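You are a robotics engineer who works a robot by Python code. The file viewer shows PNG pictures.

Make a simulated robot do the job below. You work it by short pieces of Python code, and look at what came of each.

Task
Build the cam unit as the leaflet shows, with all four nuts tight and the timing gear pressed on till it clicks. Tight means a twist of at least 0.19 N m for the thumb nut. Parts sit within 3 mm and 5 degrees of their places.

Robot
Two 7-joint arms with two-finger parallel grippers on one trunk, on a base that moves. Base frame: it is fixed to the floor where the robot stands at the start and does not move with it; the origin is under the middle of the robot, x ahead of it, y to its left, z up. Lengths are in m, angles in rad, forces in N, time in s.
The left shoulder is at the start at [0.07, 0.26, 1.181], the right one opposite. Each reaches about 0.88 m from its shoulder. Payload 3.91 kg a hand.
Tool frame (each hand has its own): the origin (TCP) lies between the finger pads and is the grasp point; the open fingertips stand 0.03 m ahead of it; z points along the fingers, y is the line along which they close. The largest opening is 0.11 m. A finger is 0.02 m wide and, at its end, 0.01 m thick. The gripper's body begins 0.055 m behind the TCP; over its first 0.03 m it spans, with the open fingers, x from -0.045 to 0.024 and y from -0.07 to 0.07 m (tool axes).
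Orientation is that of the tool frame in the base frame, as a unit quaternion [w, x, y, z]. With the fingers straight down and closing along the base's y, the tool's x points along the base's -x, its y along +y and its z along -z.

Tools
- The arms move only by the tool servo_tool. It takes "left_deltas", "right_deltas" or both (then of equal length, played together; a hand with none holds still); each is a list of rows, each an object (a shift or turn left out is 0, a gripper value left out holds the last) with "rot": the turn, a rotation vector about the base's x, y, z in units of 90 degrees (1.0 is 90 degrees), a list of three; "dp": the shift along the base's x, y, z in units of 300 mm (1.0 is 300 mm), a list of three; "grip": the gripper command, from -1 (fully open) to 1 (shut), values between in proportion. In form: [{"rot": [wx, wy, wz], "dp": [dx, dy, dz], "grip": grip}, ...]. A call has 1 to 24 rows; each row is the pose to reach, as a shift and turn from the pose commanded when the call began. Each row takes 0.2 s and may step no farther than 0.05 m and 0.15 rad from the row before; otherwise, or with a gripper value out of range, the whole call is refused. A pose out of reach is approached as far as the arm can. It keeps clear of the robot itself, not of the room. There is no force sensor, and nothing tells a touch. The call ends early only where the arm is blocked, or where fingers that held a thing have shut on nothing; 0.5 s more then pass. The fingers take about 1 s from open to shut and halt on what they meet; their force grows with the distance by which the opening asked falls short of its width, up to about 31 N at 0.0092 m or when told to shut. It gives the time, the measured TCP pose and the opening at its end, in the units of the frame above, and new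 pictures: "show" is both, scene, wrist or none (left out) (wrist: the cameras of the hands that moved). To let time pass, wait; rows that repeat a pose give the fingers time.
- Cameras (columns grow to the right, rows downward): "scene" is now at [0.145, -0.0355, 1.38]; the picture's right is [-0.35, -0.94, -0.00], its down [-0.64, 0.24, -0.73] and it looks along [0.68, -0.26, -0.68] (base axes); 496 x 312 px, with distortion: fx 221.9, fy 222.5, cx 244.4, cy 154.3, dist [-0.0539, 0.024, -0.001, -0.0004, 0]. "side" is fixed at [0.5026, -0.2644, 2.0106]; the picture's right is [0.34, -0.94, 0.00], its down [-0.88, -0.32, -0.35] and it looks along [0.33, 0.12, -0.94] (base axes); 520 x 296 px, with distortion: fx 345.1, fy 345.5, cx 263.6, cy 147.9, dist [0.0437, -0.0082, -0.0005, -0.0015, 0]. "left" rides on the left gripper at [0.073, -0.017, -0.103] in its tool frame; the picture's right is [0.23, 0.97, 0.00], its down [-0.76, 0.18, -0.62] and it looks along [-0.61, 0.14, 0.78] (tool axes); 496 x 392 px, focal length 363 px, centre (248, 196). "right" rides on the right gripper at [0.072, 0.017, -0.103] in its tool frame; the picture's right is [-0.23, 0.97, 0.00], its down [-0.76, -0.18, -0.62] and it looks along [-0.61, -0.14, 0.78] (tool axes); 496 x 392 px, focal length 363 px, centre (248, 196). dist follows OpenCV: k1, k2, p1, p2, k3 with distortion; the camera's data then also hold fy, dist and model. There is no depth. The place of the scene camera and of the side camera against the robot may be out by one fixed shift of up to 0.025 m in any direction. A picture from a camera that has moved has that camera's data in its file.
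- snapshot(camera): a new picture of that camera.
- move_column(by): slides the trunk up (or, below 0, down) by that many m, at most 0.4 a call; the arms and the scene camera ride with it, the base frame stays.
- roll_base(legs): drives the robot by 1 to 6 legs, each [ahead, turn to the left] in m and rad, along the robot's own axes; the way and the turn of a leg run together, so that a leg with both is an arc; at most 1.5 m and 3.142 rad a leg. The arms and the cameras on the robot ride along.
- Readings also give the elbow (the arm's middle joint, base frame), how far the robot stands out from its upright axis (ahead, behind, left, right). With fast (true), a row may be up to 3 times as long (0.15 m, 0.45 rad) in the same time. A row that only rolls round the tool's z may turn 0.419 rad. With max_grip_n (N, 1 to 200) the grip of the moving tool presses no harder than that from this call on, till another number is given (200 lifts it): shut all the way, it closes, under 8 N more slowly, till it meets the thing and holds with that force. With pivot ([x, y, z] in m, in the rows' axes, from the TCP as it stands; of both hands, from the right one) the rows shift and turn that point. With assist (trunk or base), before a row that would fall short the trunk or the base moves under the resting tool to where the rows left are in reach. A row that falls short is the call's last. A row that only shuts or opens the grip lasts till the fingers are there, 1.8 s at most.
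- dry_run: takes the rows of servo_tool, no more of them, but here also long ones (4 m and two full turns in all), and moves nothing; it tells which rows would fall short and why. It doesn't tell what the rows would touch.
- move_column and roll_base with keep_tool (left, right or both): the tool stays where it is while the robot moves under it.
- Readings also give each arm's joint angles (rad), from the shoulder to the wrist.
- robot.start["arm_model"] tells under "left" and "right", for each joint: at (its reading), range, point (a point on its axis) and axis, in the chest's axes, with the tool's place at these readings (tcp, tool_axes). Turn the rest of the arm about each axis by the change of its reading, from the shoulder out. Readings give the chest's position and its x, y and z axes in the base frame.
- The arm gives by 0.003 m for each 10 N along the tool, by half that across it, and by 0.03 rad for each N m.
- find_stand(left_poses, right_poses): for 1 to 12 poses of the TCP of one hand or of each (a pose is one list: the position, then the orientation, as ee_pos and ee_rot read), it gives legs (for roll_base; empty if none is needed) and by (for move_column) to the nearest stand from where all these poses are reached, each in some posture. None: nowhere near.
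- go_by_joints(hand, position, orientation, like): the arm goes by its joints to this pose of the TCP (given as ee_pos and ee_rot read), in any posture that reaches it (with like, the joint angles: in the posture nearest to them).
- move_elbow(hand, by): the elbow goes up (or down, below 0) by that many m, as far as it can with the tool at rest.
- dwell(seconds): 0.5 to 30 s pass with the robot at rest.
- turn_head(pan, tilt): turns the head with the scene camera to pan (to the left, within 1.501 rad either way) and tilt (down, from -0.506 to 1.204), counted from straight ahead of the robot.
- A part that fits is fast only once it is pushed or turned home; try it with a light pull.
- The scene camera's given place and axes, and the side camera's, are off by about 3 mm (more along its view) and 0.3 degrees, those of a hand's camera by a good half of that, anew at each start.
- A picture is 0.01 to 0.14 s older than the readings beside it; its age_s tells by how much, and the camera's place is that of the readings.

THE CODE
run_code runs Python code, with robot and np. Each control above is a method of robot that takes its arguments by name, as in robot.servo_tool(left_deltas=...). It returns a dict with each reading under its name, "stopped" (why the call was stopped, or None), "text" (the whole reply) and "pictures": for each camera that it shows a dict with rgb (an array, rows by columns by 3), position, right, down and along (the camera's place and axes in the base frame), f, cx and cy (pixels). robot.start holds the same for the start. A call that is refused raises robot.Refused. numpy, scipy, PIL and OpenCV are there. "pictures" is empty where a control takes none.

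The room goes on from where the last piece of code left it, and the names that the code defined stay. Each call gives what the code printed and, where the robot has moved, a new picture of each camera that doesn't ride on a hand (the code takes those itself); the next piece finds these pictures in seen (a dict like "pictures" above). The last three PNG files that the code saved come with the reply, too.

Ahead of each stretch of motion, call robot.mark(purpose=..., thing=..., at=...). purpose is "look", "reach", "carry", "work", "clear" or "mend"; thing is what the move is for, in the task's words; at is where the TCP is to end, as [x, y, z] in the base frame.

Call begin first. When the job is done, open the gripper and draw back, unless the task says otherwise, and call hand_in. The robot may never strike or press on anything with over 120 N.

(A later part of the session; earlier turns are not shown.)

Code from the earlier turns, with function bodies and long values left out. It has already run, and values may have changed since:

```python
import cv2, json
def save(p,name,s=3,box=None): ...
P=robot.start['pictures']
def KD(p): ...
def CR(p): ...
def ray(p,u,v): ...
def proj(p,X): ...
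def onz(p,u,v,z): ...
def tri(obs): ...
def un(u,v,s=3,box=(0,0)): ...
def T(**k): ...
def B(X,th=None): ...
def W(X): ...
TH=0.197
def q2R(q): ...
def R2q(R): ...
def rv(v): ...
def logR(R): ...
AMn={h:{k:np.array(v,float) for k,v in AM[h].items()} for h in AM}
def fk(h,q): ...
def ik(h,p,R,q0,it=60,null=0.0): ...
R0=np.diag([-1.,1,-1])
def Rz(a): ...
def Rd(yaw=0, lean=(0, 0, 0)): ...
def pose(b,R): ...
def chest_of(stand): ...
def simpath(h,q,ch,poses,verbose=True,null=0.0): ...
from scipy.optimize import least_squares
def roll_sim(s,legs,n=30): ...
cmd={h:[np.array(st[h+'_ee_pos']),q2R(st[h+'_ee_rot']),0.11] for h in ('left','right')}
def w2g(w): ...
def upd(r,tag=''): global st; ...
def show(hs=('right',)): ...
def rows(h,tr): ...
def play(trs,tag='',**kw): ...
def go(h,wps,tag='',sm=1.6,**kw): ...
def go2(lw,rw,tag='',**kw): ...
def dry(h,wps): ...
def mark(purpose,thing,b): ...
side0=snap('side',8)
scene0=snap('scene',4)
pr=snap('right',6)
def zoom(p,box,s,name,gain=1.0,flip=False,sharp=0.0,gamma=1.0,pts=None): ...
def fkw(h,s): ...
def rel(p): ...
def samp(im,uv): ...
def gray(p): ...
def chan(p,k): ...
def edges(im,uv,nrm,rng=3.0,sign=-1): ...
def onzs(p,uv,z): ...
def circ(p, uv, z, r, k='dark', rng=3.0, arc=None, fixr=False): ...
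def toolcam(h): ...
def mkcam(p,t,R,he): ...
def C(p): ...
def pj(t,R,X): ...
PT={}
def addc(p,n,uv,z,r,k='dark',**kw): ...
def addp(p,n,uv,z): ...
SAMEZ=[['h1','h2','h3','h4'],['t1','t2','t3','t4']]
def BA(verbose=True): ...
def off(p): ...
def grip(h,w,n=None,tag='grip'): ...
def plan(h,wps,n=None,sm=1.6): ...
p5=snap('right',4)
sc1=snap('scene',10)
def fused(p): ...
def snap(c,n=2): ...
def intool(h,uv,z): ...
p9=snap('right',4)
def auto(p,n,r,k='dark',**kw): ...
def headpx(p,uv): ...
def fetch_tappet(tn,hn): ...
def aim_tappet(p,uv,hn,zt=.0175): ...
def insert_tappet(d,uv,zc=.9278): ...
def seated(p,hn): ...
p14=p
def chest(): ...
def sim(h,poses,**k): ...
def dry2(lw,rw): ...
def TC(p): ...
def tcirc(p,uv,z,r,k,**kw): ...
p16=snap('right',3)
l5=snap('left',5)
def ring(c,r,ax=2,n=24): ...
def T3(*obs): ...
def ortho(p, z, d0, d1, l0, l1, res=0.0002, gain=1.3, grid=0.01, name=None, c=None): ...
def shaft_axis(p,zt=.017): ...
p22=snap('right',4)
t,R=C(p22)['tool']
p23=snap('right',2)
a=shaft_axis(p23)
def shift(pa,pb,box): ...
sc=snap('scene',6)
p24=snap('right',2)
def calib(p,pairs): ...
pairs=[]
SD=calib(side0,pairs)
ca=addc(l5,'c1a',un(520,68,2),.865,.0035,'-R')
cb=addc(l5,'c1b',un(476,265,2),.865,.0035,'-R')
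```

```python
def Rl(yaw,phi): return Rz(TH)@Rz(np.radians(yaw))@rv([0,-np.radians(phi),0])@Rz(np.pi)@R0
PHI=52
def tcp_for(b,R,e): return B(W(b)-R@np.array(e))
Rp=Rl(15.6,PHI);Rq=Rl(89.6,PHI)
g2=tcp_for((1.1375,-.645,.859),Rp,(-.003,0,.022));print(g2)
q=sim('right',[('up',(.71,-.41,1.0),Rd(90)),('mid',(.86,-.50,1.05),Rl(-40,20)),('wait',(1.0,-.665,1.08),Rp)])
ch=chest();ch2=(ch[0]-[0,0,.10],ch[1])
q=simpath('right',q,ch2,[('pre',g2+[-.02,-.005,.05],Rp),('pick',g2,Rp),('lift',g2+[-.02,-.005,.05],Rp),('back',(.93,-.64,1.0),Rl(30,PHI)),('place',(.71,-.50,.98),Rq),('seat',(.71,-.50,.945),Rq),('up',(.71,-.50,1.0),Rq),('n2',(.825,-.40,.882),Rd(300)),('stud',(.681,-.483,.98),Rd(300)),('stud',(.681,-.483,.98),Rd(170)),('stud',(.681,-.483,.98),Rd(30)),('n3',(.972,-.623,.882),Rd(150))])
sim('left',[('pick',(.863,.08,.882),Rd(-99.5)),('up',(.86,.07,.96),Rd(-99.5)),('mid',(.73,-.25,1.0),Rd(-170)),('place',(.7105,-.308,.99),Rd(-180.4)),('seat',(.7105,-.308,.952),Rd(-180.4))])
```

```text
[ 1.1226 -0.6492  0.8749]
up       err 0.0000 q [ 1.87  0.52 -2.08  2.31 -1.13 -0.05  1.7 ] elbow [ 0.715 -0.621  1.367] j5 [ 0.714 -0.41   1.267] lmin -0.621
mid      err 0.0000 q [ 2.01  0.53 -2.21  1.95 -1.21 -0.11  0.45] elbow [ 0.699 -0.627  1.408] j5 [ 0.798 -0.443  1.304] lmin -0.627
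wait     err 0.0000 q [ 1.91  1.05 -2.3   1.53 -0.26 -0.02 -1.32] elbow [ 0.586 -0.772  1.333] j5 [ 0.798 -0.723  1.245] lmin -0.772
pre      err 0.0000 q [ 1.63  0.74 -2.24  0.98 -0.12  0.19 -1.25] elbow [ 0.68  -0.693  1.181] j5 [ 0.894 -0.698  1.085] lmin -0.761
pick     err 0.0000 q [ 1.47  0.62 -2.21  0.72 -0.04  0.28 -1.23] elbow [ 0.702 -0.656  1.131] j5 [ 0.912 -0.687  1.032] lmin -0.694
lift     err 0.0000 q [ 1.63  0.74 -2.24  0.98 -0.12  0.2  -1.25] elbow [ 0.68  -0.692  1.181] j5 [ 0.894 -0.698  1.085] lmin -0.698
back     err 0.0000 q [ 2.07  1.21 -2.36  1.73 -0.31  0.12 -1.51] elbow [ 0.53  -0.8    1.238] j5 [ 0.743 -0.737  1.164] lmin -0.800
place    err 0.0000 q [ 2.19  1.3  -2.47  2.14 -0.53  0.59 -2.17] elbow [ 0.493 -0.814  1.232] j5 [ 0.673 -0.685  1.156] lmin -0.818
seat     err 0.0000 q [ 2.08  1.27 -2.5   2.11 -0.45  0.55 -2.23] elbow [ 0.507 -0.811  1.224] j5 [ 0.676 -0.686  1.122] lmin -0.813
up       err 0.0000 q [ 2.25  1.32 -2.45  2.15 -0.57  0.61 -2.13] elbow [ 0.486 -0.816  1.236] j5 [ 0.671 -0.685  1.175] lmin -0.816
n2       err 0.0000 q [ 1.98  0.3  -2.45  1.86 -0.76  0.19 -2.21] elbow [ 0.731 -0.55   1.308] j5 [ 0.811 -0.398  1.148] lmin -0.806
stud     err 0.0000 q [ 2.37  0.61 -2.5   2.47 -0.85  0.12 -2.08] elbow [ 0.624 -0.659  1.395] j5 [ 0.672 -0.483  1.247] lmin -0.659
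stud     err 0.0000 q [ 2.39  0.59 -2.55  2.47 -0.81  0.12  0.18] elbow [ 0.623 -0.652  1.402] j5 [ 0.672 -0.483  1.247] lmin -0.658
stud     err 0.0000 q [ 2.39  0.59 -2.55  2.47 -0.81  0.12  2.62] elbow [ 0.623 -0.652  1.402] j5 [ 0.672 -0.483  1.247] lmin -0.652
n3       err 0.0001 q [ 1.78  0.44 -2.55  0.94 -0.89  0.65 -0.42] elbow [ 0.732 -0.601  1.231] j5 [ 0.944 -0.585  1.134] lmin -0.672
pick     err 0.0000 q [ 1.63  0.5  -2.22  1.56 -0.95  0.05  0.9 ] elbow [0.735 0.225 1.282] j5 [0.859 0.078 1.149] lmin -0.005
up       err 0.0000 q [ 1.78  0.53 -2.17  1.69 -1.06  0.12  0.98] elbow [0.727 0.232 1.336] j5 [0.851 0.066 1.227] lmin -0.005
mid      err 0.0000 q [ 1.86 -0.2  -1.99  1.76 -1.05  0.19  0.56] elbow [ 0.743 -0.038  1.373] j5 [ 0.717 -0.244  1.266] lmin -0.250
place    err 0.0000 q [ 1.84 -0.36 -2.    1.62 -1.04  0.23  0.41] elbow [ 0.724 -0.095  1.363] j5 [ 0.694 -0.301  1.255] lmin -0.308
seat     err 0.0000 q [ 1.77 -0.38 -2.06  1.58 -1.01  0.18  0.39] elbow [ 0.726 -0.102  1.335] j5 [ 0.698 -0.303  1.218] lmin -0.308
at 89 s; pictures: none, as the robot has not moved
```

```python
def family(h,ch,b,R,q0,step=.05):
    cp,cR=ch;p=cR.T@(W(b)-cp);Rc=cR.T@R
    q,e=ik(h,p,Rc,q0,it=200)
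    if e>1e-3: return []
    out=[q];lo,hi=AMn[h]['range'].T
    for sg in (1,-1):
        qq=q.copy();prev=None
        for i in range(90):
            t,_,pts,ax=fk(h,qq);n=np.linalg.svd(np.vstack([np.cross(ax,t-pts).T,.3*ax.T]))[2][-1]
            n=n*np.sign(n[2])*sg if prev is None else n*np.sign(n@prev);prev=n
            q2=qq+step*n
            if (q2<lo+.015).any() or (q2>hi-.015).any(): break
            qq,e=ik(h,p,Rc,q2)
            if e>1e-3: break
            out=out+[qq] if sg>0 else [qq]+out
    return [(q,B(fk(h,q)[2]@cR.T+cp)) for q in out]
def chz(z,dx=0): 
    c=chest();return (np.r_[c[0][:2],z]+c[1][:,0]*dx,c[1])
for name,b,R,q0 in [('place52',(.71,-.50,.98),Rq,[2.19,1.3,-2.47,2.14,-.53,.59,-2.17]),('place35',(.71,-.497,.98),Rl(89.6,35),[2.19,1.3,-2.47,2.14,-.53,.59,-2.17]),('gearpick',(.674,-.65,.882),Rd(270),[1.38,1.27,-1.84,1.98,-1.17,-.23,-2.5]),('press',(.709,-.565,.92),Rl(89.6,90),[.74,1.17,-1.48,1.3,-.29,1.44,-2.6])]:
    for z in (1.28,1.40):
        f=family('right',chz(z),b,R,q0);print(name,z,len(f))
        for i in np.linspace(0,len(f)-1,5).astype(int) if f else []: print('    ',f[i][0].round(2),'elbow',f[i][1][3].round(3),'j5',f[i][1][4].round(3))
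```

```text
place52 1.28 63
     [ 1.88  1.2  -2.53  2.03 -0.29  0.51 -2.32] elbow [ 0.536 -0.801  1.303] j5 [ 0.681 -0.687  1.159]
     [ 1.49  1.3  -1.96  2.02 -0.56  0.49 -2.38] elbow [ 0.511 -0.811  1.259] j5 [ 0.683 -0.687  1.16 ]
     [ 1.03  1.31 -1.36  2.01 -0.77  0.46 -2.42] elbow [ 0.496 -0.812  1.219] j5 [ 0.686 -0.688  1.16 ]
     [ 0.61  1.23 -0.79  1.99 -1.01  0.43 -2.47] elbow [ 0.484 -0.804  1.173] j5 [ 0.688 -0.69   1.16 ]
     [ 0.35  1.01 -0.23  1.96 -1.43  0.33 -2.53] elbow [ 0.482 -0.77   1.094] j5 [ 0.694 -0.695  1.158]
place52 1.4 64
     [ 1.5   1.02 -2.55  1.78  0.03  0.5  -2.39] elbow [ 0.593 -0.769  1.36 ] j5 [ 0.683 -0.686  1.16 ]
     [ 1.2   1.14 -2.01  1.77 -0.34  0.49 -2.54] elbow [ 0.549 -0.787  1.322] j5 [ 0.688 -0.685  1.163]
     [ 0.81  1.15 -1.41  1.75 -0.66  0.44 -2.66] elbow [ 0.517 -0.788  1.279] j5 [ 0.693 -0.687  1.163]
     [ 0.44  1.06 -0.81  1.71 -1.01  0.36 -2.78] elbow [ 0.489 -0.774  1.225] j5 [ 0.699 -0.691  1.162]
     [ 0.24  0.84 -0.27  1.64 -1.44  0.18 -2.91] elbow [ 0.473 -0.73   1.155] j5 [ 0.705 -0.702  1.154]
place35 1.28 53
     [ 2.    1.1  -2.53  2.15 -0.5   0.24 -2.2 ] elbow [ 0.564 -0.784  1.335] j5 [ 0.694 -0.64   1.204]
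     [ 1.68  1.21 -2.05  2.14 -0.76  0.22 -2.23] elbow [ 0.543 -0.799  1.284] j5 [ 0.695 -0.641  1.204]
     [ 1.31  1.24 -1.55  2.14 -0.96  0.21 -2.26] elbow [ 0.531 -0.802  1.242] j5 [ 0.697 -0.641  1.204]
     [ 0.95  1.2  -1.06  2.13 -1.16  0.18 -2.28] elbow [ 0.523 -0.798  1.198] j5 [ 0.698 -0.642  1.203]
     [ 0.64  1.08 -0.57  2.11 -1.43  0.14 -2.3 ] elbow [ 0.52 -0.78  1.14] j5 [ 0.701 -0.644  1.203]
place35 1.4 58
     [ 1.63  0.97 -2.54  1.93 -0.23  0.17 -2.34] elbow [ 0.612 -0.758  1.387] j5 [ 0.699 -0.642  1.204]
     [ 1.33  1.1  -2.03  1.92 -0.56  0.14 -2.44] elbow [ 0.569 -0.78   1.34 ] j5 [ 0.702 -0.643  1.203]
     [ 0.96  1.13 -1.49  1.91 -0.81  0.1  -2.51] elbow [ 0.54  -0.784  1.294] j5 [ 0.704 -0.645  1.202]
     [ 0.61  1.07 -0.96  1.88 -1.08  0.04 -2.58] elbow [ 0.515 -0.774  1.244] j5 [ 0.707 -0.648  1.201]
     [ 0.34  0.88 -0.42  1.84 -1.45 -0.08 -2.66] elbow [ 0.494 -0.738  1.174] j5 [ 0.712 -0.655  1.196]
gearpick 1.28 39
     [ 1.83  1.12 -2.53  2.06 -0.86 -0.21 -2.35] elbow [ 0.563 -0.788  1.302] j5 [ 0.686 -0.662  1.148]
     [ 1.61  1.21 -2.19  2.05 -1.04 -0.24 -2.38] elbow [ 0.54  -0.8    1.269] j5 [ 0.687 -0.663  1.147]
     [ 1.34  1.25 -1.81  2.04 -1.19 -0.27 -2.41] elbow [ 0.524 -0.805  1.239] j5 [ 0.688 -0.665  1.147]
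     [ 1.07  1.26 -1.46  2.03 -1.3  -0.29 -2.42] elbow [ 0.512 -0.805  1.214] j5 [ 0.689 -0.667  1.146]
     [ 0.79  1.23 -1.08  2.02 -1.44 -0.33 -2.44] elbow [ 0.501 -0.802  1.184] j5 [ 0.69  -0.669  1.146]
gearpick 1.4 54
     [ 1.46  0.96 -2.54  1.78 -0.53 -0.25 -2.43] elbow [ 0.61  -0.755  1.349] j5 [ 0.686 -0.665  1.147]
     [ 1.19  1.09 -2.05  1.76 -0.78 -0.31 -2.56] elbow [ 0.562 -0.778  1.312] j5 [ 0.687 -0.67   1.146]
     [ 0.85  1.13 -1.54  1.74 -0.98 -0.39 -2.66] elbow [ 0.526 -0.783  1.276] j5 [ 0.688 -0.676  1.144]
     [ 0.52  1.09 -1.04  1.72 -1.17 -0.47 -2.75] elbow [ 0.495 -0.777  1.235] j5 [ 0.687 -0.683  1.141]
     [ 0.24  0.95 -0.5   1.67 -1.43 -0.62 -2.86] elbow [ 0.464 -0.752  1.18 ] j5 [ 0.687 -0.693  1.135]
press 1.28 61
     [ 0.87  0.99 -2.15  1.12  1.43  1.26 -1.36] elbow [ 0.546 -0.758  1.12 ] j5 [ 0.635 -0.778  0.904]
     [ 0.87  1.1  -2.    1.3   0.88  1.32 -1.79] elbow [ 0.526 -0.779  1.144] j5 [ 0.634 -0.773  0.936]
     [ 0.8   1.16 -1.75  1.38  0.32  1.35 -2.19] elbow [ 0.507 -0.789  1.152] j5 [ 0.646 -0.772  0.964]
     [ 0.68  1.16 -1.44  1.38 -0.24  1.35 -2.57] elbow [ 0.498 -0.79   1.145] j5 [ 0.667 -0.772  0.984]
     [ 0.6   1.11 -1.17  1.31 -0.8   1.33 -2.97] elbow [ 0.502 -0.781  1.127] j5 [ 0.695 -0.773  0.994]
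press 1.4 50
     [ 0.67  0.83 -1.6   0.8  -0.48  1.61 -2.97] elbow [ 0.555 -0.712  1.18 ] j5 [ 0.694 -0.752  0.996]
     [ 0.6   0.86 -1.57  0.86 -0.04  1.58 -2.58] elbow [ 0.536 -0.721  1.177] j5 [ 0.666 -0.754  0.986]
     [ 0.54  0.84 -1.56  0.81  0.41  1.6  -2.19] elbow [ 0.525 -0.715  1.163] j5 [ 0.644 -0.752  0.965]
     [ 0.46  0.75 -1.44  0.66  0.79  1.71 -1.81] elbow [ 0.519 -0.69   1.135] j5 [ 0.633 -0.744  0.938]
     [ 0.4   0.6  -1.14  0.43  1.04  1.99 -1.48] elbow [ 0.525 -0.646  1.104] j5 [ 0.637 -0.723  0.914]
at 89 s; pictures: none, as the robot has not moved
```

```python
qw=sim('right',[('up',(.71,-.41,1.0),Rd(90)),('wait',(.84,-.56,1.08),Rd(170))])
for stand in [(0.235,-0.205,0.6),(0.23,-0.205,0.75)]:
    print(stand)
    PHI=50;Rp=Rl(15.6,PHI);Rq=Rl(89.6,PHI);g2=tcp_for((1.1375,-.645,.859),Rp,(-.003,0,.022))
    q=simpath('right',qw,chest_of((*stand,1.22)),[('look',(1.0,-.665,1.02),Rp),('pre',g2+[-.02,-.005,.05],Rp),('pick',g2,Rp),('lift',g2+[-.02,-.005,.05],Rp)])
    q=simpath('right',q,chest_of((*stand,1.33)),[('back',(.90,-.60,1.03),Rl(40,PHI)),('place',(.71,-.50,.98),Rq),('seat',(.71,-.50,.945),Rq),('up',(.71,-.50,1.0),Rq),('n2',(.825,-.40,.882),Rd(300)),('stud',(.681,-.483,.98),Rd(300)),('stud',(.681,-.483,.98),Rd(170)),('stud',(.683,-.308,.98),Rd(170)),('n3',(.972,-.623,.882),Rd(200)),('gear',(.674,-.65,.882),Rd(270)),('gear',(.69,-.62,.98),Rd(270)),('press',(.709,-.565,.92),Rl(89.6,90))])
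```

```text
up       err 0.0000 q [ 1.87  0.52 -2.08  2.31 -1.13 -0.05  1.7 ] elbow [ 0.715 -0.621  1.367] j5 [ 0.714 -0.41   1.267] lmin -0.621
wait     err 0.0000 q [ 2.09  0.73 -2.24  1.77 -1.2   0.31 -0.44] elbow [ 0.651 -0.691  1.415] j5 [ 0.82  -0.546  1.344] lmin -0.692
(0.235, -0.205, 0.6)
look     err 0.0000 q [ 2.58  2.01 -1.99  1.42 -1.16 -0.24 -1.95] elbow [ 0.589 -0.707  1.099] j5 [ 0.805 -0.737  1.185] lmin -0.737
pre      err 0.0341 q [ 2.95  1.99 -2.55  1.09 -0.83 -0.15 -2.16] elbow [ 0.637 -0.672  1.08 ] j5 [ 0.867 -0.717  1.093] lmin -0.734
pick     err 0.0653 q [ 2.95  2.08 -2.55  1.1  -0.76 -0.16 -2.24] elbow [ 0.624 -0.664  1.048] j5 [ 0.854 -0.712  1.047] lmin -0.715
lift     err 0.0341 q [ 2.95  1.99 -2.55  1.09 -0.83 -0.15 -2.16] elbow [ 0.637 -0.672  1.08 ] j5 [ 0.867 -0.717  1.093] lmin -0.717
back     err 0.0000 q [ 2.46  2.24 -2.05  1.61 -1.16  0.03 -2.27] elbow [ 0.515 -0.708  1.154] j5 [ 0.743 -0.73   1.203] lmin -0.730
place    err 0.0000 q [ 2.27  2.31 -2.19  1.87 -1.38  0.39 -2.82] elbow [ 0.469 -0.721  1.166] j5 [ 0.699 -0.682  1.17 ] lmin -0.729
seat     err 0.0000 q [ 2.31  2.31 -2.3   1.78 -1.34  0.36 -2.91] elbow [ 0.471 -0.715  1.155] j5 [ 0.702 -0.684  1.134] lmin -0.718
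up       err 0.0000 q [ 2.25  2.3  -2.12  1.91 -1.4   0.41 -2.77] elbow [ 0.468 -0.724  1.172] j5 [ 0.697 -0.681  1.19 ] lmin -0.724
n2       err 0.0001 q [ 1.69  1.1  -2.55  1.83 -0.71 -0.15 -2.43] elbow [ 0.781 -0.545  1.327] j5 [ 0.836 -0.404  1.149] lmin -0.724
stud     err 0.0000 q [ 2.07  1.74 -2.41  2.45 -1.41 -0.32 -2.35] elbow [ 0.63  -0.706  1.289] j5 [ 0.704 -0.489  1.244] lmin -0.706
stud     err 0.0001 q [ 2.04  1.74 -2.39  2.45 -1.4  -0.32 -0.08] elbow [ 0.63  -0.706  1.292] j5 [ 0.704 -0.489  1.244] lmin -0.706
stud     err 0.0012 q [ 1.84  0.86 -2.48  2.46 -0.95 -0.39  0.6 ] elbow [ 0.808 -0.46   1.378] j5 [ 0.71  -0.296  1.242] lmin -0.688
n3       err 0.0000 q [ 1.46  1.15 -2.55  0.88 -0.59  0.55 -1.27] elbow [ 0.767 -0.567  1.286] j5 [ 0.947 -0.59   1.138] lmin -0.627
gear     err 0.0000 q [ 1.63  2.01 -2.36  1.92 -0.87 -0.26 -2.71] elbow [ 0.524 -0.749  1.299] j5 [ 0.682 -0.668  1.147] lmin -0.749
gear     err 0.0000 q [ 1.51  2.04 -1.9   2.14 -1.23 -0.18 -2.48] elbow [ 0.516 -0.752  1.329] j5 [ 0.699 -0.631  1.246] lmin -0.752
press    err 0.0778 q [ 2.09  2.23 -2.55  1.46 -0.86  1.21 -2.98] elbow [ 0.469 -0.736  1.2  ] j5 [ 0.663 -0.752  1.07 ] lmin -0.757
(0.23, -0.205, 0.75)
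look     err 0.0086 q [ 1.83  2.12 -1.68  1.46 -0.82  0.03 -1.79] elbow [ 0.569 -0.708  1.173] j5 [ 0.802 -0.718  1.192] lmin -0.718
pre      err 0.0001 q [ 2.17  1.8  -2.43  0.96 -0.41  0.26 -1.73] elbow [ 0.683 -0.648  1.164] j5 [ 0.904 -0.689  1.098] lmin -0.716
pick     err 0.0001 q [ 1.03  1.4  -2.51  0.6   0.62  0.26 -0.62] elbow [ 0.753 -0.579  1.157] j5 [ 0.914 -0.695  1.033] lmin -0.695
lift     err 0.0000 q [ 1.64  1.71 -2.27  0.99 -0.09  0.31 -1.41] elbow [ 0.695 -0.643  1.198] j5 [ 0.9   -0.686  1.092] lmin -0.693
back     err 0.0001 q [ 1.42  2.16 -2.09  1.67 -0.1   0.36 -1.86] elbow [ 0.544 -0.717  1.343] j5 [ 0.733 -0.706  1.205] lmin -0.717
place    err 0.0000 q [ 1.17  2.08 -2.27  1.91 -0.07  0.67 -2.56] elbow [ 0.575 -0.706  1.376] j5 [ 0.682 -0.666  1.172] lmin -0.718
seat     err 0.0000 q [ 1.28  2.01 -2.44  1.84 -0.01  0.66 -2.57] elbow [ 0.591 -0.703  1.349] j5 [ 0.683 -0.667  1.137] lmin -0.705
up       err 0.0000 q [ 1.11  2.12 -2.18  1.95 -0.1   0.68 -2.54] elbow [ 0.567 -0.706  1.392] j5 [ 0.681 -0.666  1.192] lmin -0.706
n2       err 0.0000 q [ 1.    1.45 -1.67  1.87 -0.95 -0.24 -2.57] elbow [ 0.758 -0.577  1.287] j5 [ 0.842 -0.409  1.147] lmin -0.701
stud     err 0.0000 q [ 0.98  1.91 -1.71  2.44 -0.94 -0.37 -2.53] elbow [ 0.647 -0.673  1.382] j5 [ 0.706 -0.495  1.242] lmin -0.673
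stud     err 0.0001 q [ 0.9   1.91 -1.66  2.44 -0.9  -0.37 -0.26] elbow [ 0.652 -0.669  1.389] j5 [ 0.707 -0.495  1.242] lmin -0.673
stud     err 0.0088 q [-1.08  2.55 -0.18  2.49 -0.12 -0.5   0.37] elbow [ 0.817 -0.31   1.45 ] j5 [ 0.726 -0.3    1.234] lmin -0.660
n3       err 0.0382 q [-1.13  1.75 -0.02  1.09 -0.49  0.55 -1.21] elbow [ 0.766 -0.57   1.33 ] j5 [ 0.93  -0.599  1.166] lmin -0.629
gear     err 0.0001 q [-0.62  1.79 -1.32  1.9   0.37 -0.13 -2.39] elbow [ 0.741 -0.598  1.367] j5 [ 0.681 -0.658  1.149] lmin -0.658
gear     err 0.0000 q [-0.61  2.07 -1.43  2.13  0.49 -0.08 -2.36] elbow [ 0.762 -0.539  1.454] j5 [ 0.695 -0.625  1.247] lmin -0.652
press    err 0.0002 q [-0.75  0.76  0.13  0.84  0.93  1.92 -1.59] elbow [ 0.518 -0.65   1.109] j5 [ 0.635 -0.728  0.921] lmin -0.787
at 89 s; pictures: none, as the robot has not moved
```

```python
PHI=50;Rp=Rl(15.6,PHI);Rq=Rl(89.6,PHI);g2=tcp_for((1.1375,-.645,.859),Rp,(-.003,0,.022))
qw=sim('right',[('up',(.71,-.41,1.0),Rd(90)),('mid',(.88,-.47,1.05),Rd(150)),('wait',(.97,-.58,1.09),Rl(0,20))])
q=simpath('right',qw,chz(1.19),[('look',(1.06,-.655,.98),Rl(15.6,40)),('pre',g2+[-.01,-.003,.04],Rp),('pick',g2,Rp),('lift',g2+[-.01,-.003,.04],Rp),('back',(.95,-.62,1.0),Rl(15.6,25))])
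for stand in [(0.36,-0.12,0.0),(0.33,-0.12,0.0)]:
    print(stand)
    simpath('right',qw,chest_of((*stand,1.17)),[('look',(1.03,-.66,1.0),Rp),('pick',g2,Rp)])
    q2=simpath('right',q,chest_of((*stand,1.36)),[('back',(.90,-.60,1.06),Rl(40,PHI)),('place',(.71,-.50,.98),Rq),('seat',(.71,-.50,.945),Rq),('up',(.71,-.50,1.0),Rq),('n2',(.825,-.40,.882),Rd(300)),('stud',(.681,-.483,.98),Rd(300)),('stud',(.681,-.483,.98),Rd(170)),('stud',(.683,-.308,.98),Rd(170)),('n4',(.906,-.662,.882),Rd(200)),('gear',(.674,-.65,.882),Rd(270)),('gear',(.69,-.62,.98),Rd(270)),('press',(.709,-.565,.92),Rl(89.6,90))])
    simpath('right',q,chest_of((*stand,1.27)),[('stud',(.681,-.483,.98),Rd(200)),('n3',(.972,-.623,.882),Rd(200))])
zoom(sc1,(330,20,496,312),5,'a.png',1.5);zoom(scene0,(280,0,496,312),5,'b.png',1.5)
```

```text
up       err 0.0000 q [ 1.87  0.52 -2.08  2.31 -1.13 -0.05  1.7 ] elbow [ 0.715 -0.621  1.367] j5 [ 0.714 -0.41   1.267] lmin -0.621
mid      err 0.0000 q [ 1.97  0.5  -2.21  1.64 -1.11  0.32  0.05] elbow [ 0.708 -0.616  1.401] j5 [ 0.858 -0.459  1.314] lmin -0.637
wait     err 0.0000 q [ 2.07  0.65 -2.36  1.49 -0.88  0.17 -0.73] elbow [ 0.67  -0.668  1.414] j5 [ 0.869 -0.571  1.337] lmin -0.668
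look     err 0.0000 q [ 1.88  0.76 -2.36  1.15 -0.4   0.25 -1.2 ] elbow [ 0.666 -0.7    1.257] j5 [ 0.886 -0.685  1.179] lmin -0.700
pre      err 0.0000 q [ 1.59  0.67 -2.27  0.86 -0.11  0.26 -1.21] elbow [ 0.695 -0.673  1.176] j5 [ 0.908 -0.69   1.08 ] lmin -0.697
pick     err 0.0000 q [ 1.46  0.59 -2.24  0.67 -0.05  0.32 -1.2 ] elbow [ 0.707 -0.647  1.136] j5 [ 0.917 -0.683  1.038] lmin -0.690
lift     err 0.0000 q [ 1.59  0.67 -2.27  0.86 -0.11  0.26 -1.21] elbow [ 0.695 -0.672  1.176] j5 [ 0.908 -0.69   1.08 ] lmin -0.691
back     err 0.0000 q [ 2.13  0.82 -2.42  1.57 -0.74  0.18 -1.07] elbow [ 0.626 -0.719  1.315] j5 [ 0.832 -0.64   1.238] lmin -0.719
(0.36, -0.12, 0.0)
look     err 0.0000 q [ 2.06  1.11 -2.4   1.42 -0.33  0.18 -1.37] elbow [ 0.604 -0.71   1.237] j5 [ 0.828 -0.703  1.169] lmin -0.710
pick     err 0.0000 q [ 1.54  0.79 -2.29  0.82 -0.02  0.35 -1.26] elbow [ 0.713 -0.631  1.142] j5 [ 0.917 -0.68   1.038] lmin -0.704
back     err 0.0000 q [ 1.88  1.31 -2.51  1.68 -0.09  0.29 -1.8 ] elbow [ 0.547 -0.741  1.372] j5 [ 0.733 -0.712  1.234] lmin -0.741
place    err 0.0001 q [ 1.69  1.3  -2.55  1.86 -0.3   0.59 -2.59] elbow [ 0.549 -0.74   1.348] j5 [ 0.686 -0.671  1.172] lmin -0.746
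seat     err 0.0000 q [ 1.55  1.23 -2.54  1.78 -0.17  0.59 -2.59] elbow [ 0.571 -0.731  1.331] j5 [ 0.686 -0.671  1.137] lmin -0.736
up       err 0.0000 q [ 1.77  1.34 -2.55  1.9  -0.38  0.59 -2.58] elbow [ 0.535 -0.745  1.355] j5 [ 0.686 -0.671  1.192] lmin -0.745
n2       err 0.0000 q [ 1.58  0.45 -2.53  1.73 -0.63 -0.12 -2.45] elbow [ 0.779 -0.528  1.339] j5 [ 0.834 -0.403  1.149] lmin -0.738
stud     err 0.0000 q [ 1.81  0.91 -2.55  2.34 -0.86 -0.39 -2.46] elbow [ 0.674 -0.669  1.393] j5 [ 0.709 -0.494  1.242] lmin -0.669
stud     err 0.0001 q [ 1.81  0.91 -2.55  2.34 -0.86 -0.39 -0.19] elbow [ 0.674 -0.669  1.393] j5 [ 0.709 -0.494  1.242] lmin -0.669
stud     err 0.0000 q [ 1.7   0.27 -2.37  2.37 -0.9  -0.42  0.5 ] elbow [ 0.8   -0.461  1.385] j5 [ 0.713 -0.298  1.241] lmin -0.650
n4       err 0.0001 q [ 1.48  0.71 -2.55  1.01 -0.59  0.41 -1.37] elbow [ 0.724 -0.614  1.307] j5 [ 0.89  -0.636  1.143] lmin -0.662
gear     err 0.0000 q [ 1.59  1.26 -2.55  1.84 -0.63 -0.21 -2.67] elbow [ 0.563 -0.735  1.337] j5 [ 0.681 -0.665  1.148] lmin -0.735
gear     err 0.0000 q [ 1.92  1.34 -2.49  2.07 -1.01 -0.2  -2.5 ] elbow [ 0.537 -0.744  1.373] j5 [ 0.699 -0.632  1.246] lmin -0.744
press    err 0.0000 q [ 0.51  1.04 -1.52  0.94  0.18  1.67 -2.41] elbow [ 0.538 -0.691  1.172] j5 [ 0.656 -0.747  0.977] lmin -0.758
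stud     err 0.0021 q [ 2.13  0.94 -2.55  2.49 -1.01 -0.18 -0.58] elbow [ 0.644 -0.676  1.373] j5 [ 0.697 -0.487  1.246] lmin -0.680
n3       err 0.0001 q [ 1.64  0.59 -2.55  0.94 -0.76  0.55 -1.36] elbow [ 0.754 -0.577  1.266] j5 [ 0.951 -0.589  1.138] lmin -0.679
(0.33, -0.12, 0.0)
look     err 0.0000 q [ 1.99  1.03 -2.38  1.29 -0.3   0.24 -1.34] elbow [ 0.603 -0.694  1.237] j5 [ 0.827 -0.698  1.167] lmin -0.699
pick     err 0.0002 q [ 1.44  0.65 -2.24  0.51 -0.02  0.51 -1.23] elbow [ 0.71  -0.591  1.111] j5 [ 0.915 -0.67   1.031] lmin -0.698
back     err 0.0000 q [ 1.82  1.23 -2.47  1.58 -0.05  0.32 -1.75] elbow [ 0.545 -0.73   1.373] j5 [ 0.732 -0.709  1.233] lmin -0.730
place    err 0.0000 q [ 1.68  1.23 -2.55  1.78 -0.25  0.63 -2.53] elbow [ 0.545 -0.731  1.35 ] j5 [ 0.682 -0.669  1.171] lmin -0.736
seat     err 0.0000 q [ 1.54  1.17 -2.53  1.7  -0.14  0.64 -2.53] elbow [ 0.563 -0.722  1.331] j5 [ 0.682 -0.669  1.136] lmin -0.726
up       err 0.0000 q [ 1.75  1.26 -2.55  1.82 -0.32  0.63 -2.53] elbow [ 0.533 -0.735  1.359] j5 [ 0.682 -0.669  1.191] lmin -0.735
n2       err 0.0000 q [ 1.59  0.41 -2.55  1.63 -0.6  -0.03 -2.47] elbow [ 0.755 -0.514  1.341] j5 [ 0.827 -0.401  1.15 ] lmin -0.727
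stud     err 0.0000 q [ 1.83  0.87 -2.55  2.26 -0.84 -0.31 -2.49] elbow [ 0.655 -0.658  1.401] j5 [ 0.703 -0.492  1.244] lmin -0.658
stud     err 0.0001 q [ 1.81  0.89 -2.51  2.26 -0.87 -0.32 -0.22] elbow [ 0.651 -0.662  1.396] j5 [ 0.703 -0.492  1.244] lmin -0.662
stud     err 0.0000 q [ 1.7   0.32 -2.33  2.28 -0.91 -0.34  0.4 ] elbow [ 0.766 -0.478  1.387] j5 [ 0.708 -0.302  1.243] lmin -0.646
n4       err 0.0001 q [ 1.42  0.63 -2.55  0.81 -0.6   0.54 -1.38] elbow [ 0.709 -0.587  1.288] j5 [ 0.886 -0.628  1.139] lmin -0.662
gear     err 0.0000 q [ 1.6   1.19 -2.55  1.77 -0.63 -0.15 -2.64] elbow [ 0.559 -0.724  1.339] j5 [ 0.68  -0.66   1.149] lmin -0.724
gear     err 0.0000 q [ 1.91  1.25 -2.51  1.99 -0.96 -0.14 -2.49] elbow [ 0.537 -0.733  1.383] j5 [ 0.696 -0.629  1.247] lmin -0.733
press    err 0.0000 q [ 0.58  0.98 -1.54  0.83  0.08  1.72 -2.45] elbow [ 0.531 -0.677  1.164] j5 [ 0.659 -0.743  0.979] lmin -0.758
stud     err 0.0000 q [ 2.13  0.9  -2.55  2.4  -0.97 -0.12 -0.63] elbow [ 0.624 -0.666  1.38 ] j5 [ 0.69  -0.486  1.247] lmin -0.672
n3       err 0.0001 q [ 1.54  0.48 -2.55  0.65 -0.8   0.71 -1.45] elbow [ 0.742 -0.541  1.233] j5 [ 0.949 -0.578  1.131] lmin -0.667
at 89 s; pictures: a.png, b.png
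```

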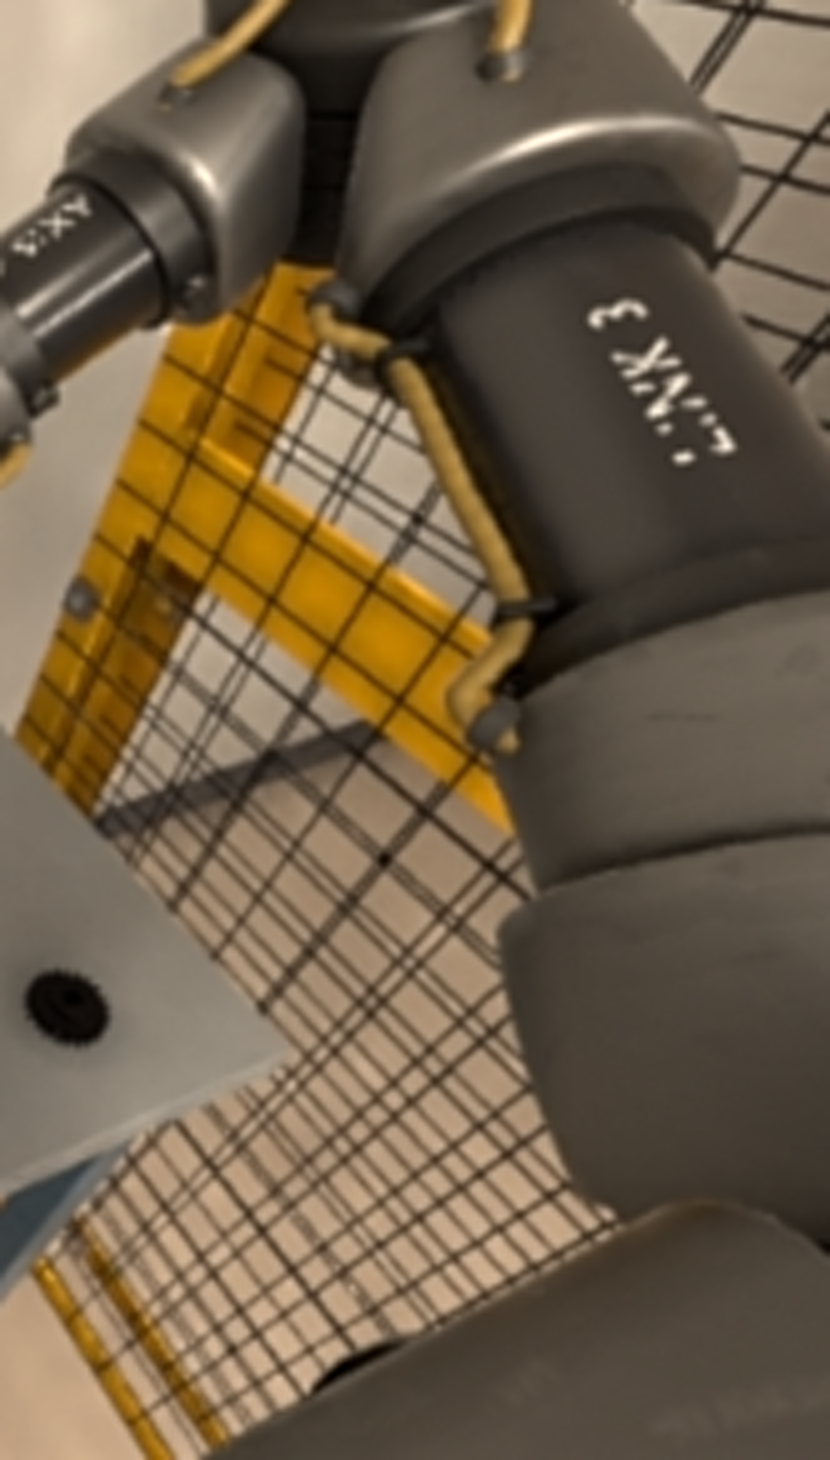

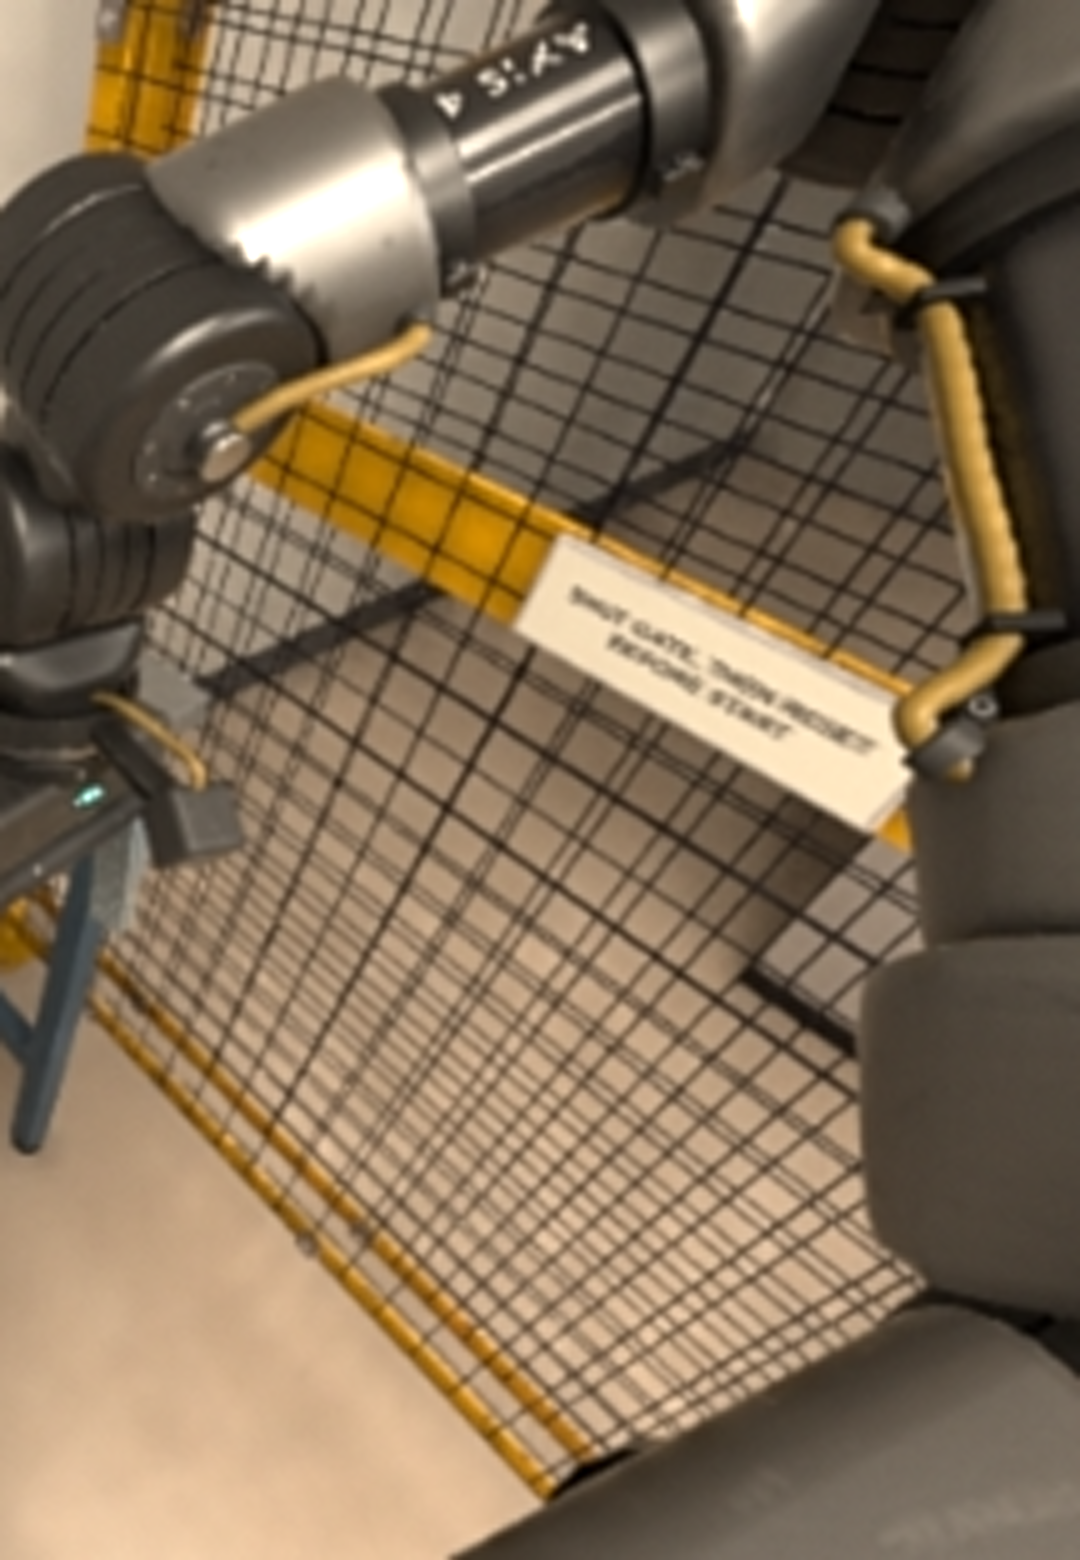

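```python
a=circ(C(l5),ca[0],.866,.0033,'-R')[1];b=circ(C(l5),cb[0],.866,.0033,'-R')[1];off(l5)
c1=(a+b)/2-B(C(l5)['tool'][0]-l5['cmd']['left'][0])*[1,1,0];y1=np.degrees(np.arctan2(*(b-a)[1::-1]));print(c1,y1,np.linalg.norm(a-b))
r0=B(cmd['right'][0])
mark('reach','bearing cap',(c1[0],c1[1],.8873))
go2([((c1[0],c1[1],.92),Rd(y1),.04,.01),((c1[0],c1[1],.8873),None,None,.01)],[((r0[0],r0[1],1.0),None,None,.026),((.86,-.46,1.07),Rd(145),.08),((.93,-.55,1.12),Rl(0,15),.10)],'cap1 down')
l6=snap('left',3);off(l6)
def capholes(p,z,pos):
    o=[tcirc(p,proj(toolcam(p['cam']),np.array([x,y,z]))[0],z,.0033,'-R',rng=4) for x,y in pos]
    print([(k[1]*1e3).round(2) for k in o],[k[2] for k in o],'pitch',np.linalg.norm(o[0][1]-o[1][1]));return np.array([k[1] for k in o])
hh=capholes(l6,.0215,[(.028,0),(-.028,0)])
assert abs(hh.mean(0)[:2]).max()<.003
grip('left',0.0,200)
l7=snap('left',3);hh=capholes(l7,.0215,hh[:,:2]*[1,0]);off(l7)
p25=snap('right',4)
save(l7,'a.png',2);save(p25,'b.png',2);sc=snap('scene',8);zoom(sc,(215,190,325,275),10,'c.png',1.8,sharp=1)
```

```text
tool [0.8643 0.0824 0.9555] -cmd mm [-0.1799  0.2364  0.5045] mrad [-0.1369 -5.6818 -2.3244]
[0.8635 0.0792 0.866 ] -99.50346177607096 0.05600817055545465
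left t 92.3 tcp [0.8644 0.0789 0.8872] err mm [ 0.9 -0.3 -0.1] rot err mrad [-2.2 -3.9 -2.8] w 0.04 
   q [1.63, 0.515, -2.201, 1.571, -0.967, 0.047, 0.895] elbow [0.7334 0.227  1.2851] chest [ 0.3182 -0.1927  1.283 ]
right t 92.3 tcp [ 0.9311 -0.5497  1.1204] err mm [1.1 0.3 0.4] rot err mrad [-1.2  6.   0.8] w 0.0982 
   q [2.107, 0.661, -2.215, 1.599, -1.094, 0.206, -0.663] elbow [ 0.6651 -0.6685  1.4247] chest [ 0.3182 -0.1927  1.283 ]
tool [0.8646 0.0797 0.8875] -cmd mm [1.0664 0.4531 0.2302] mrad [-1.3191 -3.9988 -2.9786]
[array([27.91, -1.29, 21.5 ]), array([-27.93,  -1.12,  21.5 ])] [np.float64(0.00339), np.float64(0.00323)] pitch 0.05584602242024018
left t 93.0 tcp [0.8643 0.0785 0.887 ] err mm [ 0.8 -0.8 -0.3] rot err mrad [-2.2 -3.9  5.6] w 0.0196 
   q [1.628, 0.515, -2.199, 1.571, -0.969, 0.047, 0.904] elbow [0.7334 0.227  1.2851] chest [ 0.3181 -0.1929  1.283 ]
[array([28.76,  0.37, 21.5 ]), array([-27.22,   0.3 ,  21.5 ])] [np.float64(0.0034), np.float64(0.00325)] pitch 0.05598366516245023
tool [0.8649 0.0788 0.887 ] -cmd mm [ 1.374  -0.3977 -0.3338] mrad [-1.5087 -3.3712  5.7745]
at 93 s; pictures: scene, side, a.png, b.png, c.png
```

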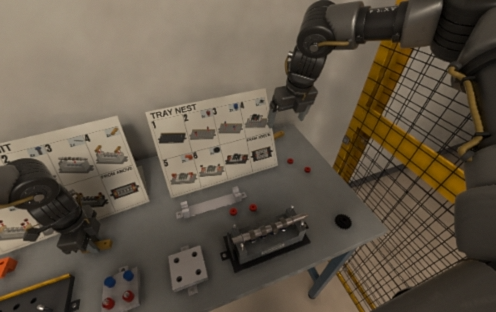

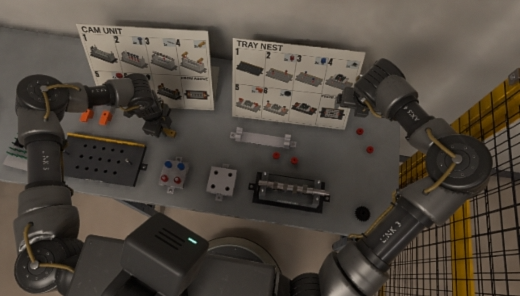

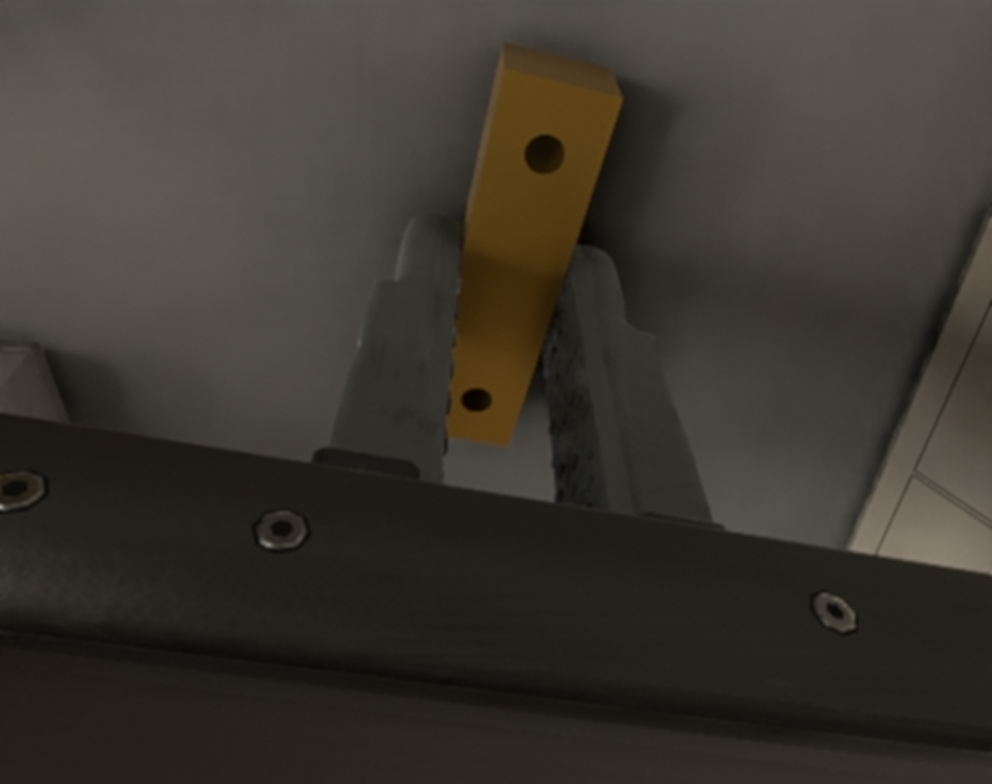

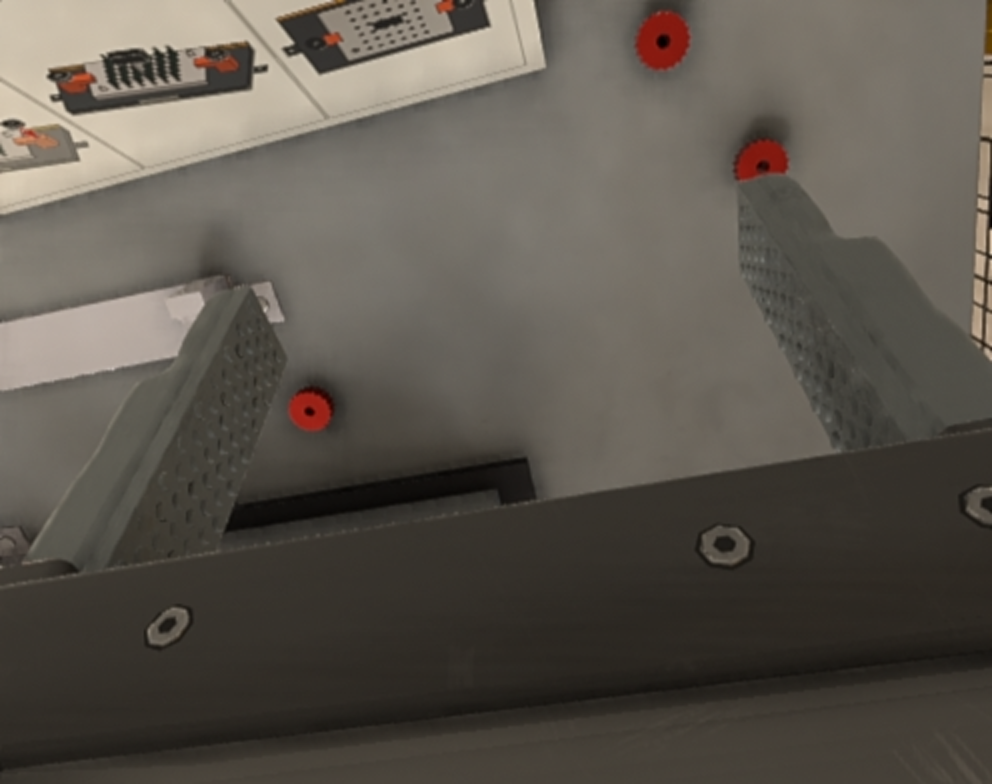

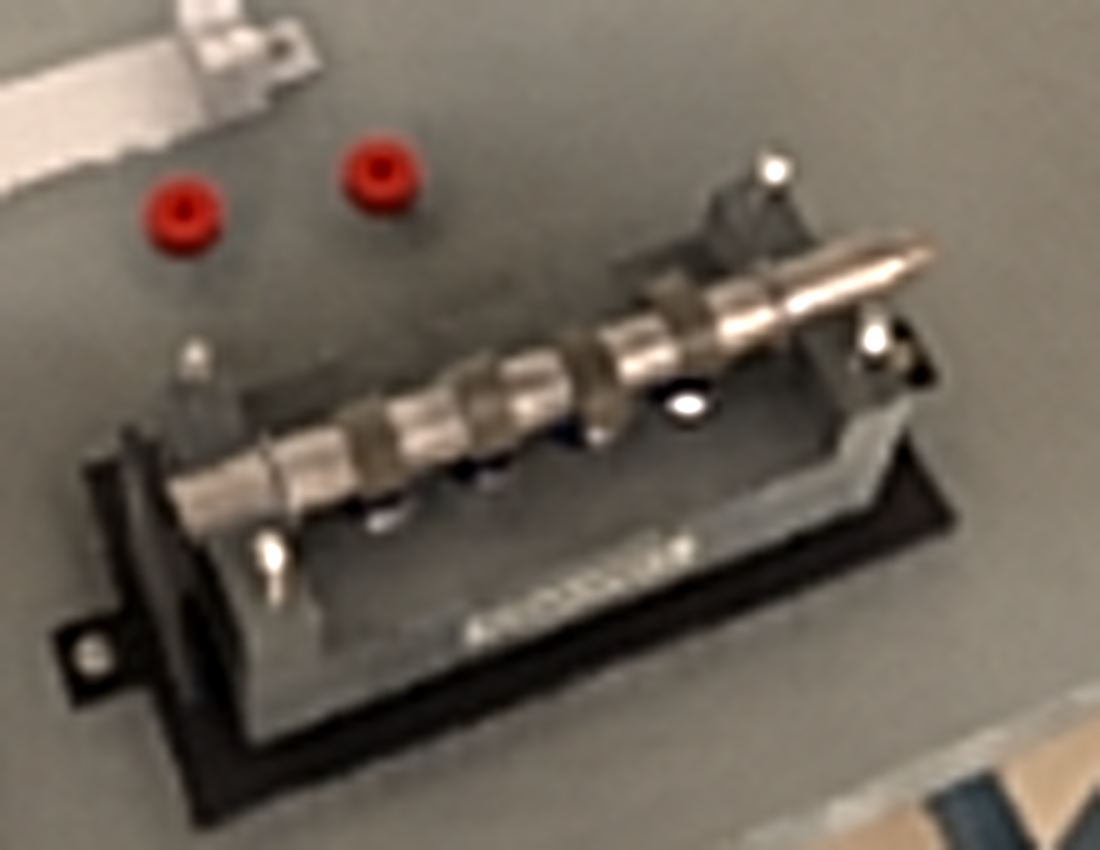

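```python
addc(p25,'n3',un(662,41,2),.8633,.0028,'-R',rng=2);auto(p25,'n2',.0028,'-R',rng=2);auto(p25,'n4',.0028,'-R',rng=2)
mark('carry','bearing cap',(.7098,-.308,.963))
wp=[((c1[0],c1[1]-.003,.935),None,None,.02),((.77,-.09,1.005),Rd(-145),None,.038),((.7098,-.262,1.003),Rd(-180.4),None,.033)]
dry('left',wp+[(.7098,-.308,.995),(.7098,-.308,.96)])
go('left',wp,'carry cap1',sm=2.2)
l8=snap('left',5);off(l8);h8=capholes(l8,.0215,hh[:,:2]);zoom(l8,(0,0,496,290),3,'a.png',1.5,pts=proj(C(l8),np.array([PT['sLF'],PT['sLB']])))
```

```text
n3 (array([331.2429,  20.198 ]), array([ 0.9727, -0.6232,  0.8633]), np.float64(0.00283), 8e-05)
n2 (array([154.2796, 205.3816]), array([ 0.8255, -0.3995,  0.8636]), np.float64(0.00262), 7e-05)
n4 (array([381.0211,  83.0787]), array([ 0.9072, -0.6625,  0.8636]), np.float64(0.00294), 9e-05)
left 17 rows: every row is in reach
left t 96.7 tcp [ 0.7104 -0.2626  1.0026] err mm [ 0.6 -0.6 -0.4] rot err mrad [-2.   0.2  0.4] w 0.0196 
   q [1.873, -0.23, -1.974, 1.796, -1.047, 0.183, 0.449] elbow [ 0.7396 -0.0502  1.3783] chest [ 0.3182 -0.193   1.2823]
tool [ 0.7108 -0.2623  1.0033] -cmd mm [ 1.0428 -0.2533  0.3162] mrad [-1.267  -0.857   2.0112]
[array([28.81,  0.35, 21.5 ]), array([-27.23,   0.26,  21.5 ])] [np.float64(0.00352), np.float64(0.00333)] pitch 0.056039208217823405
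at 97 s; pictures: scene, side, a.png
```

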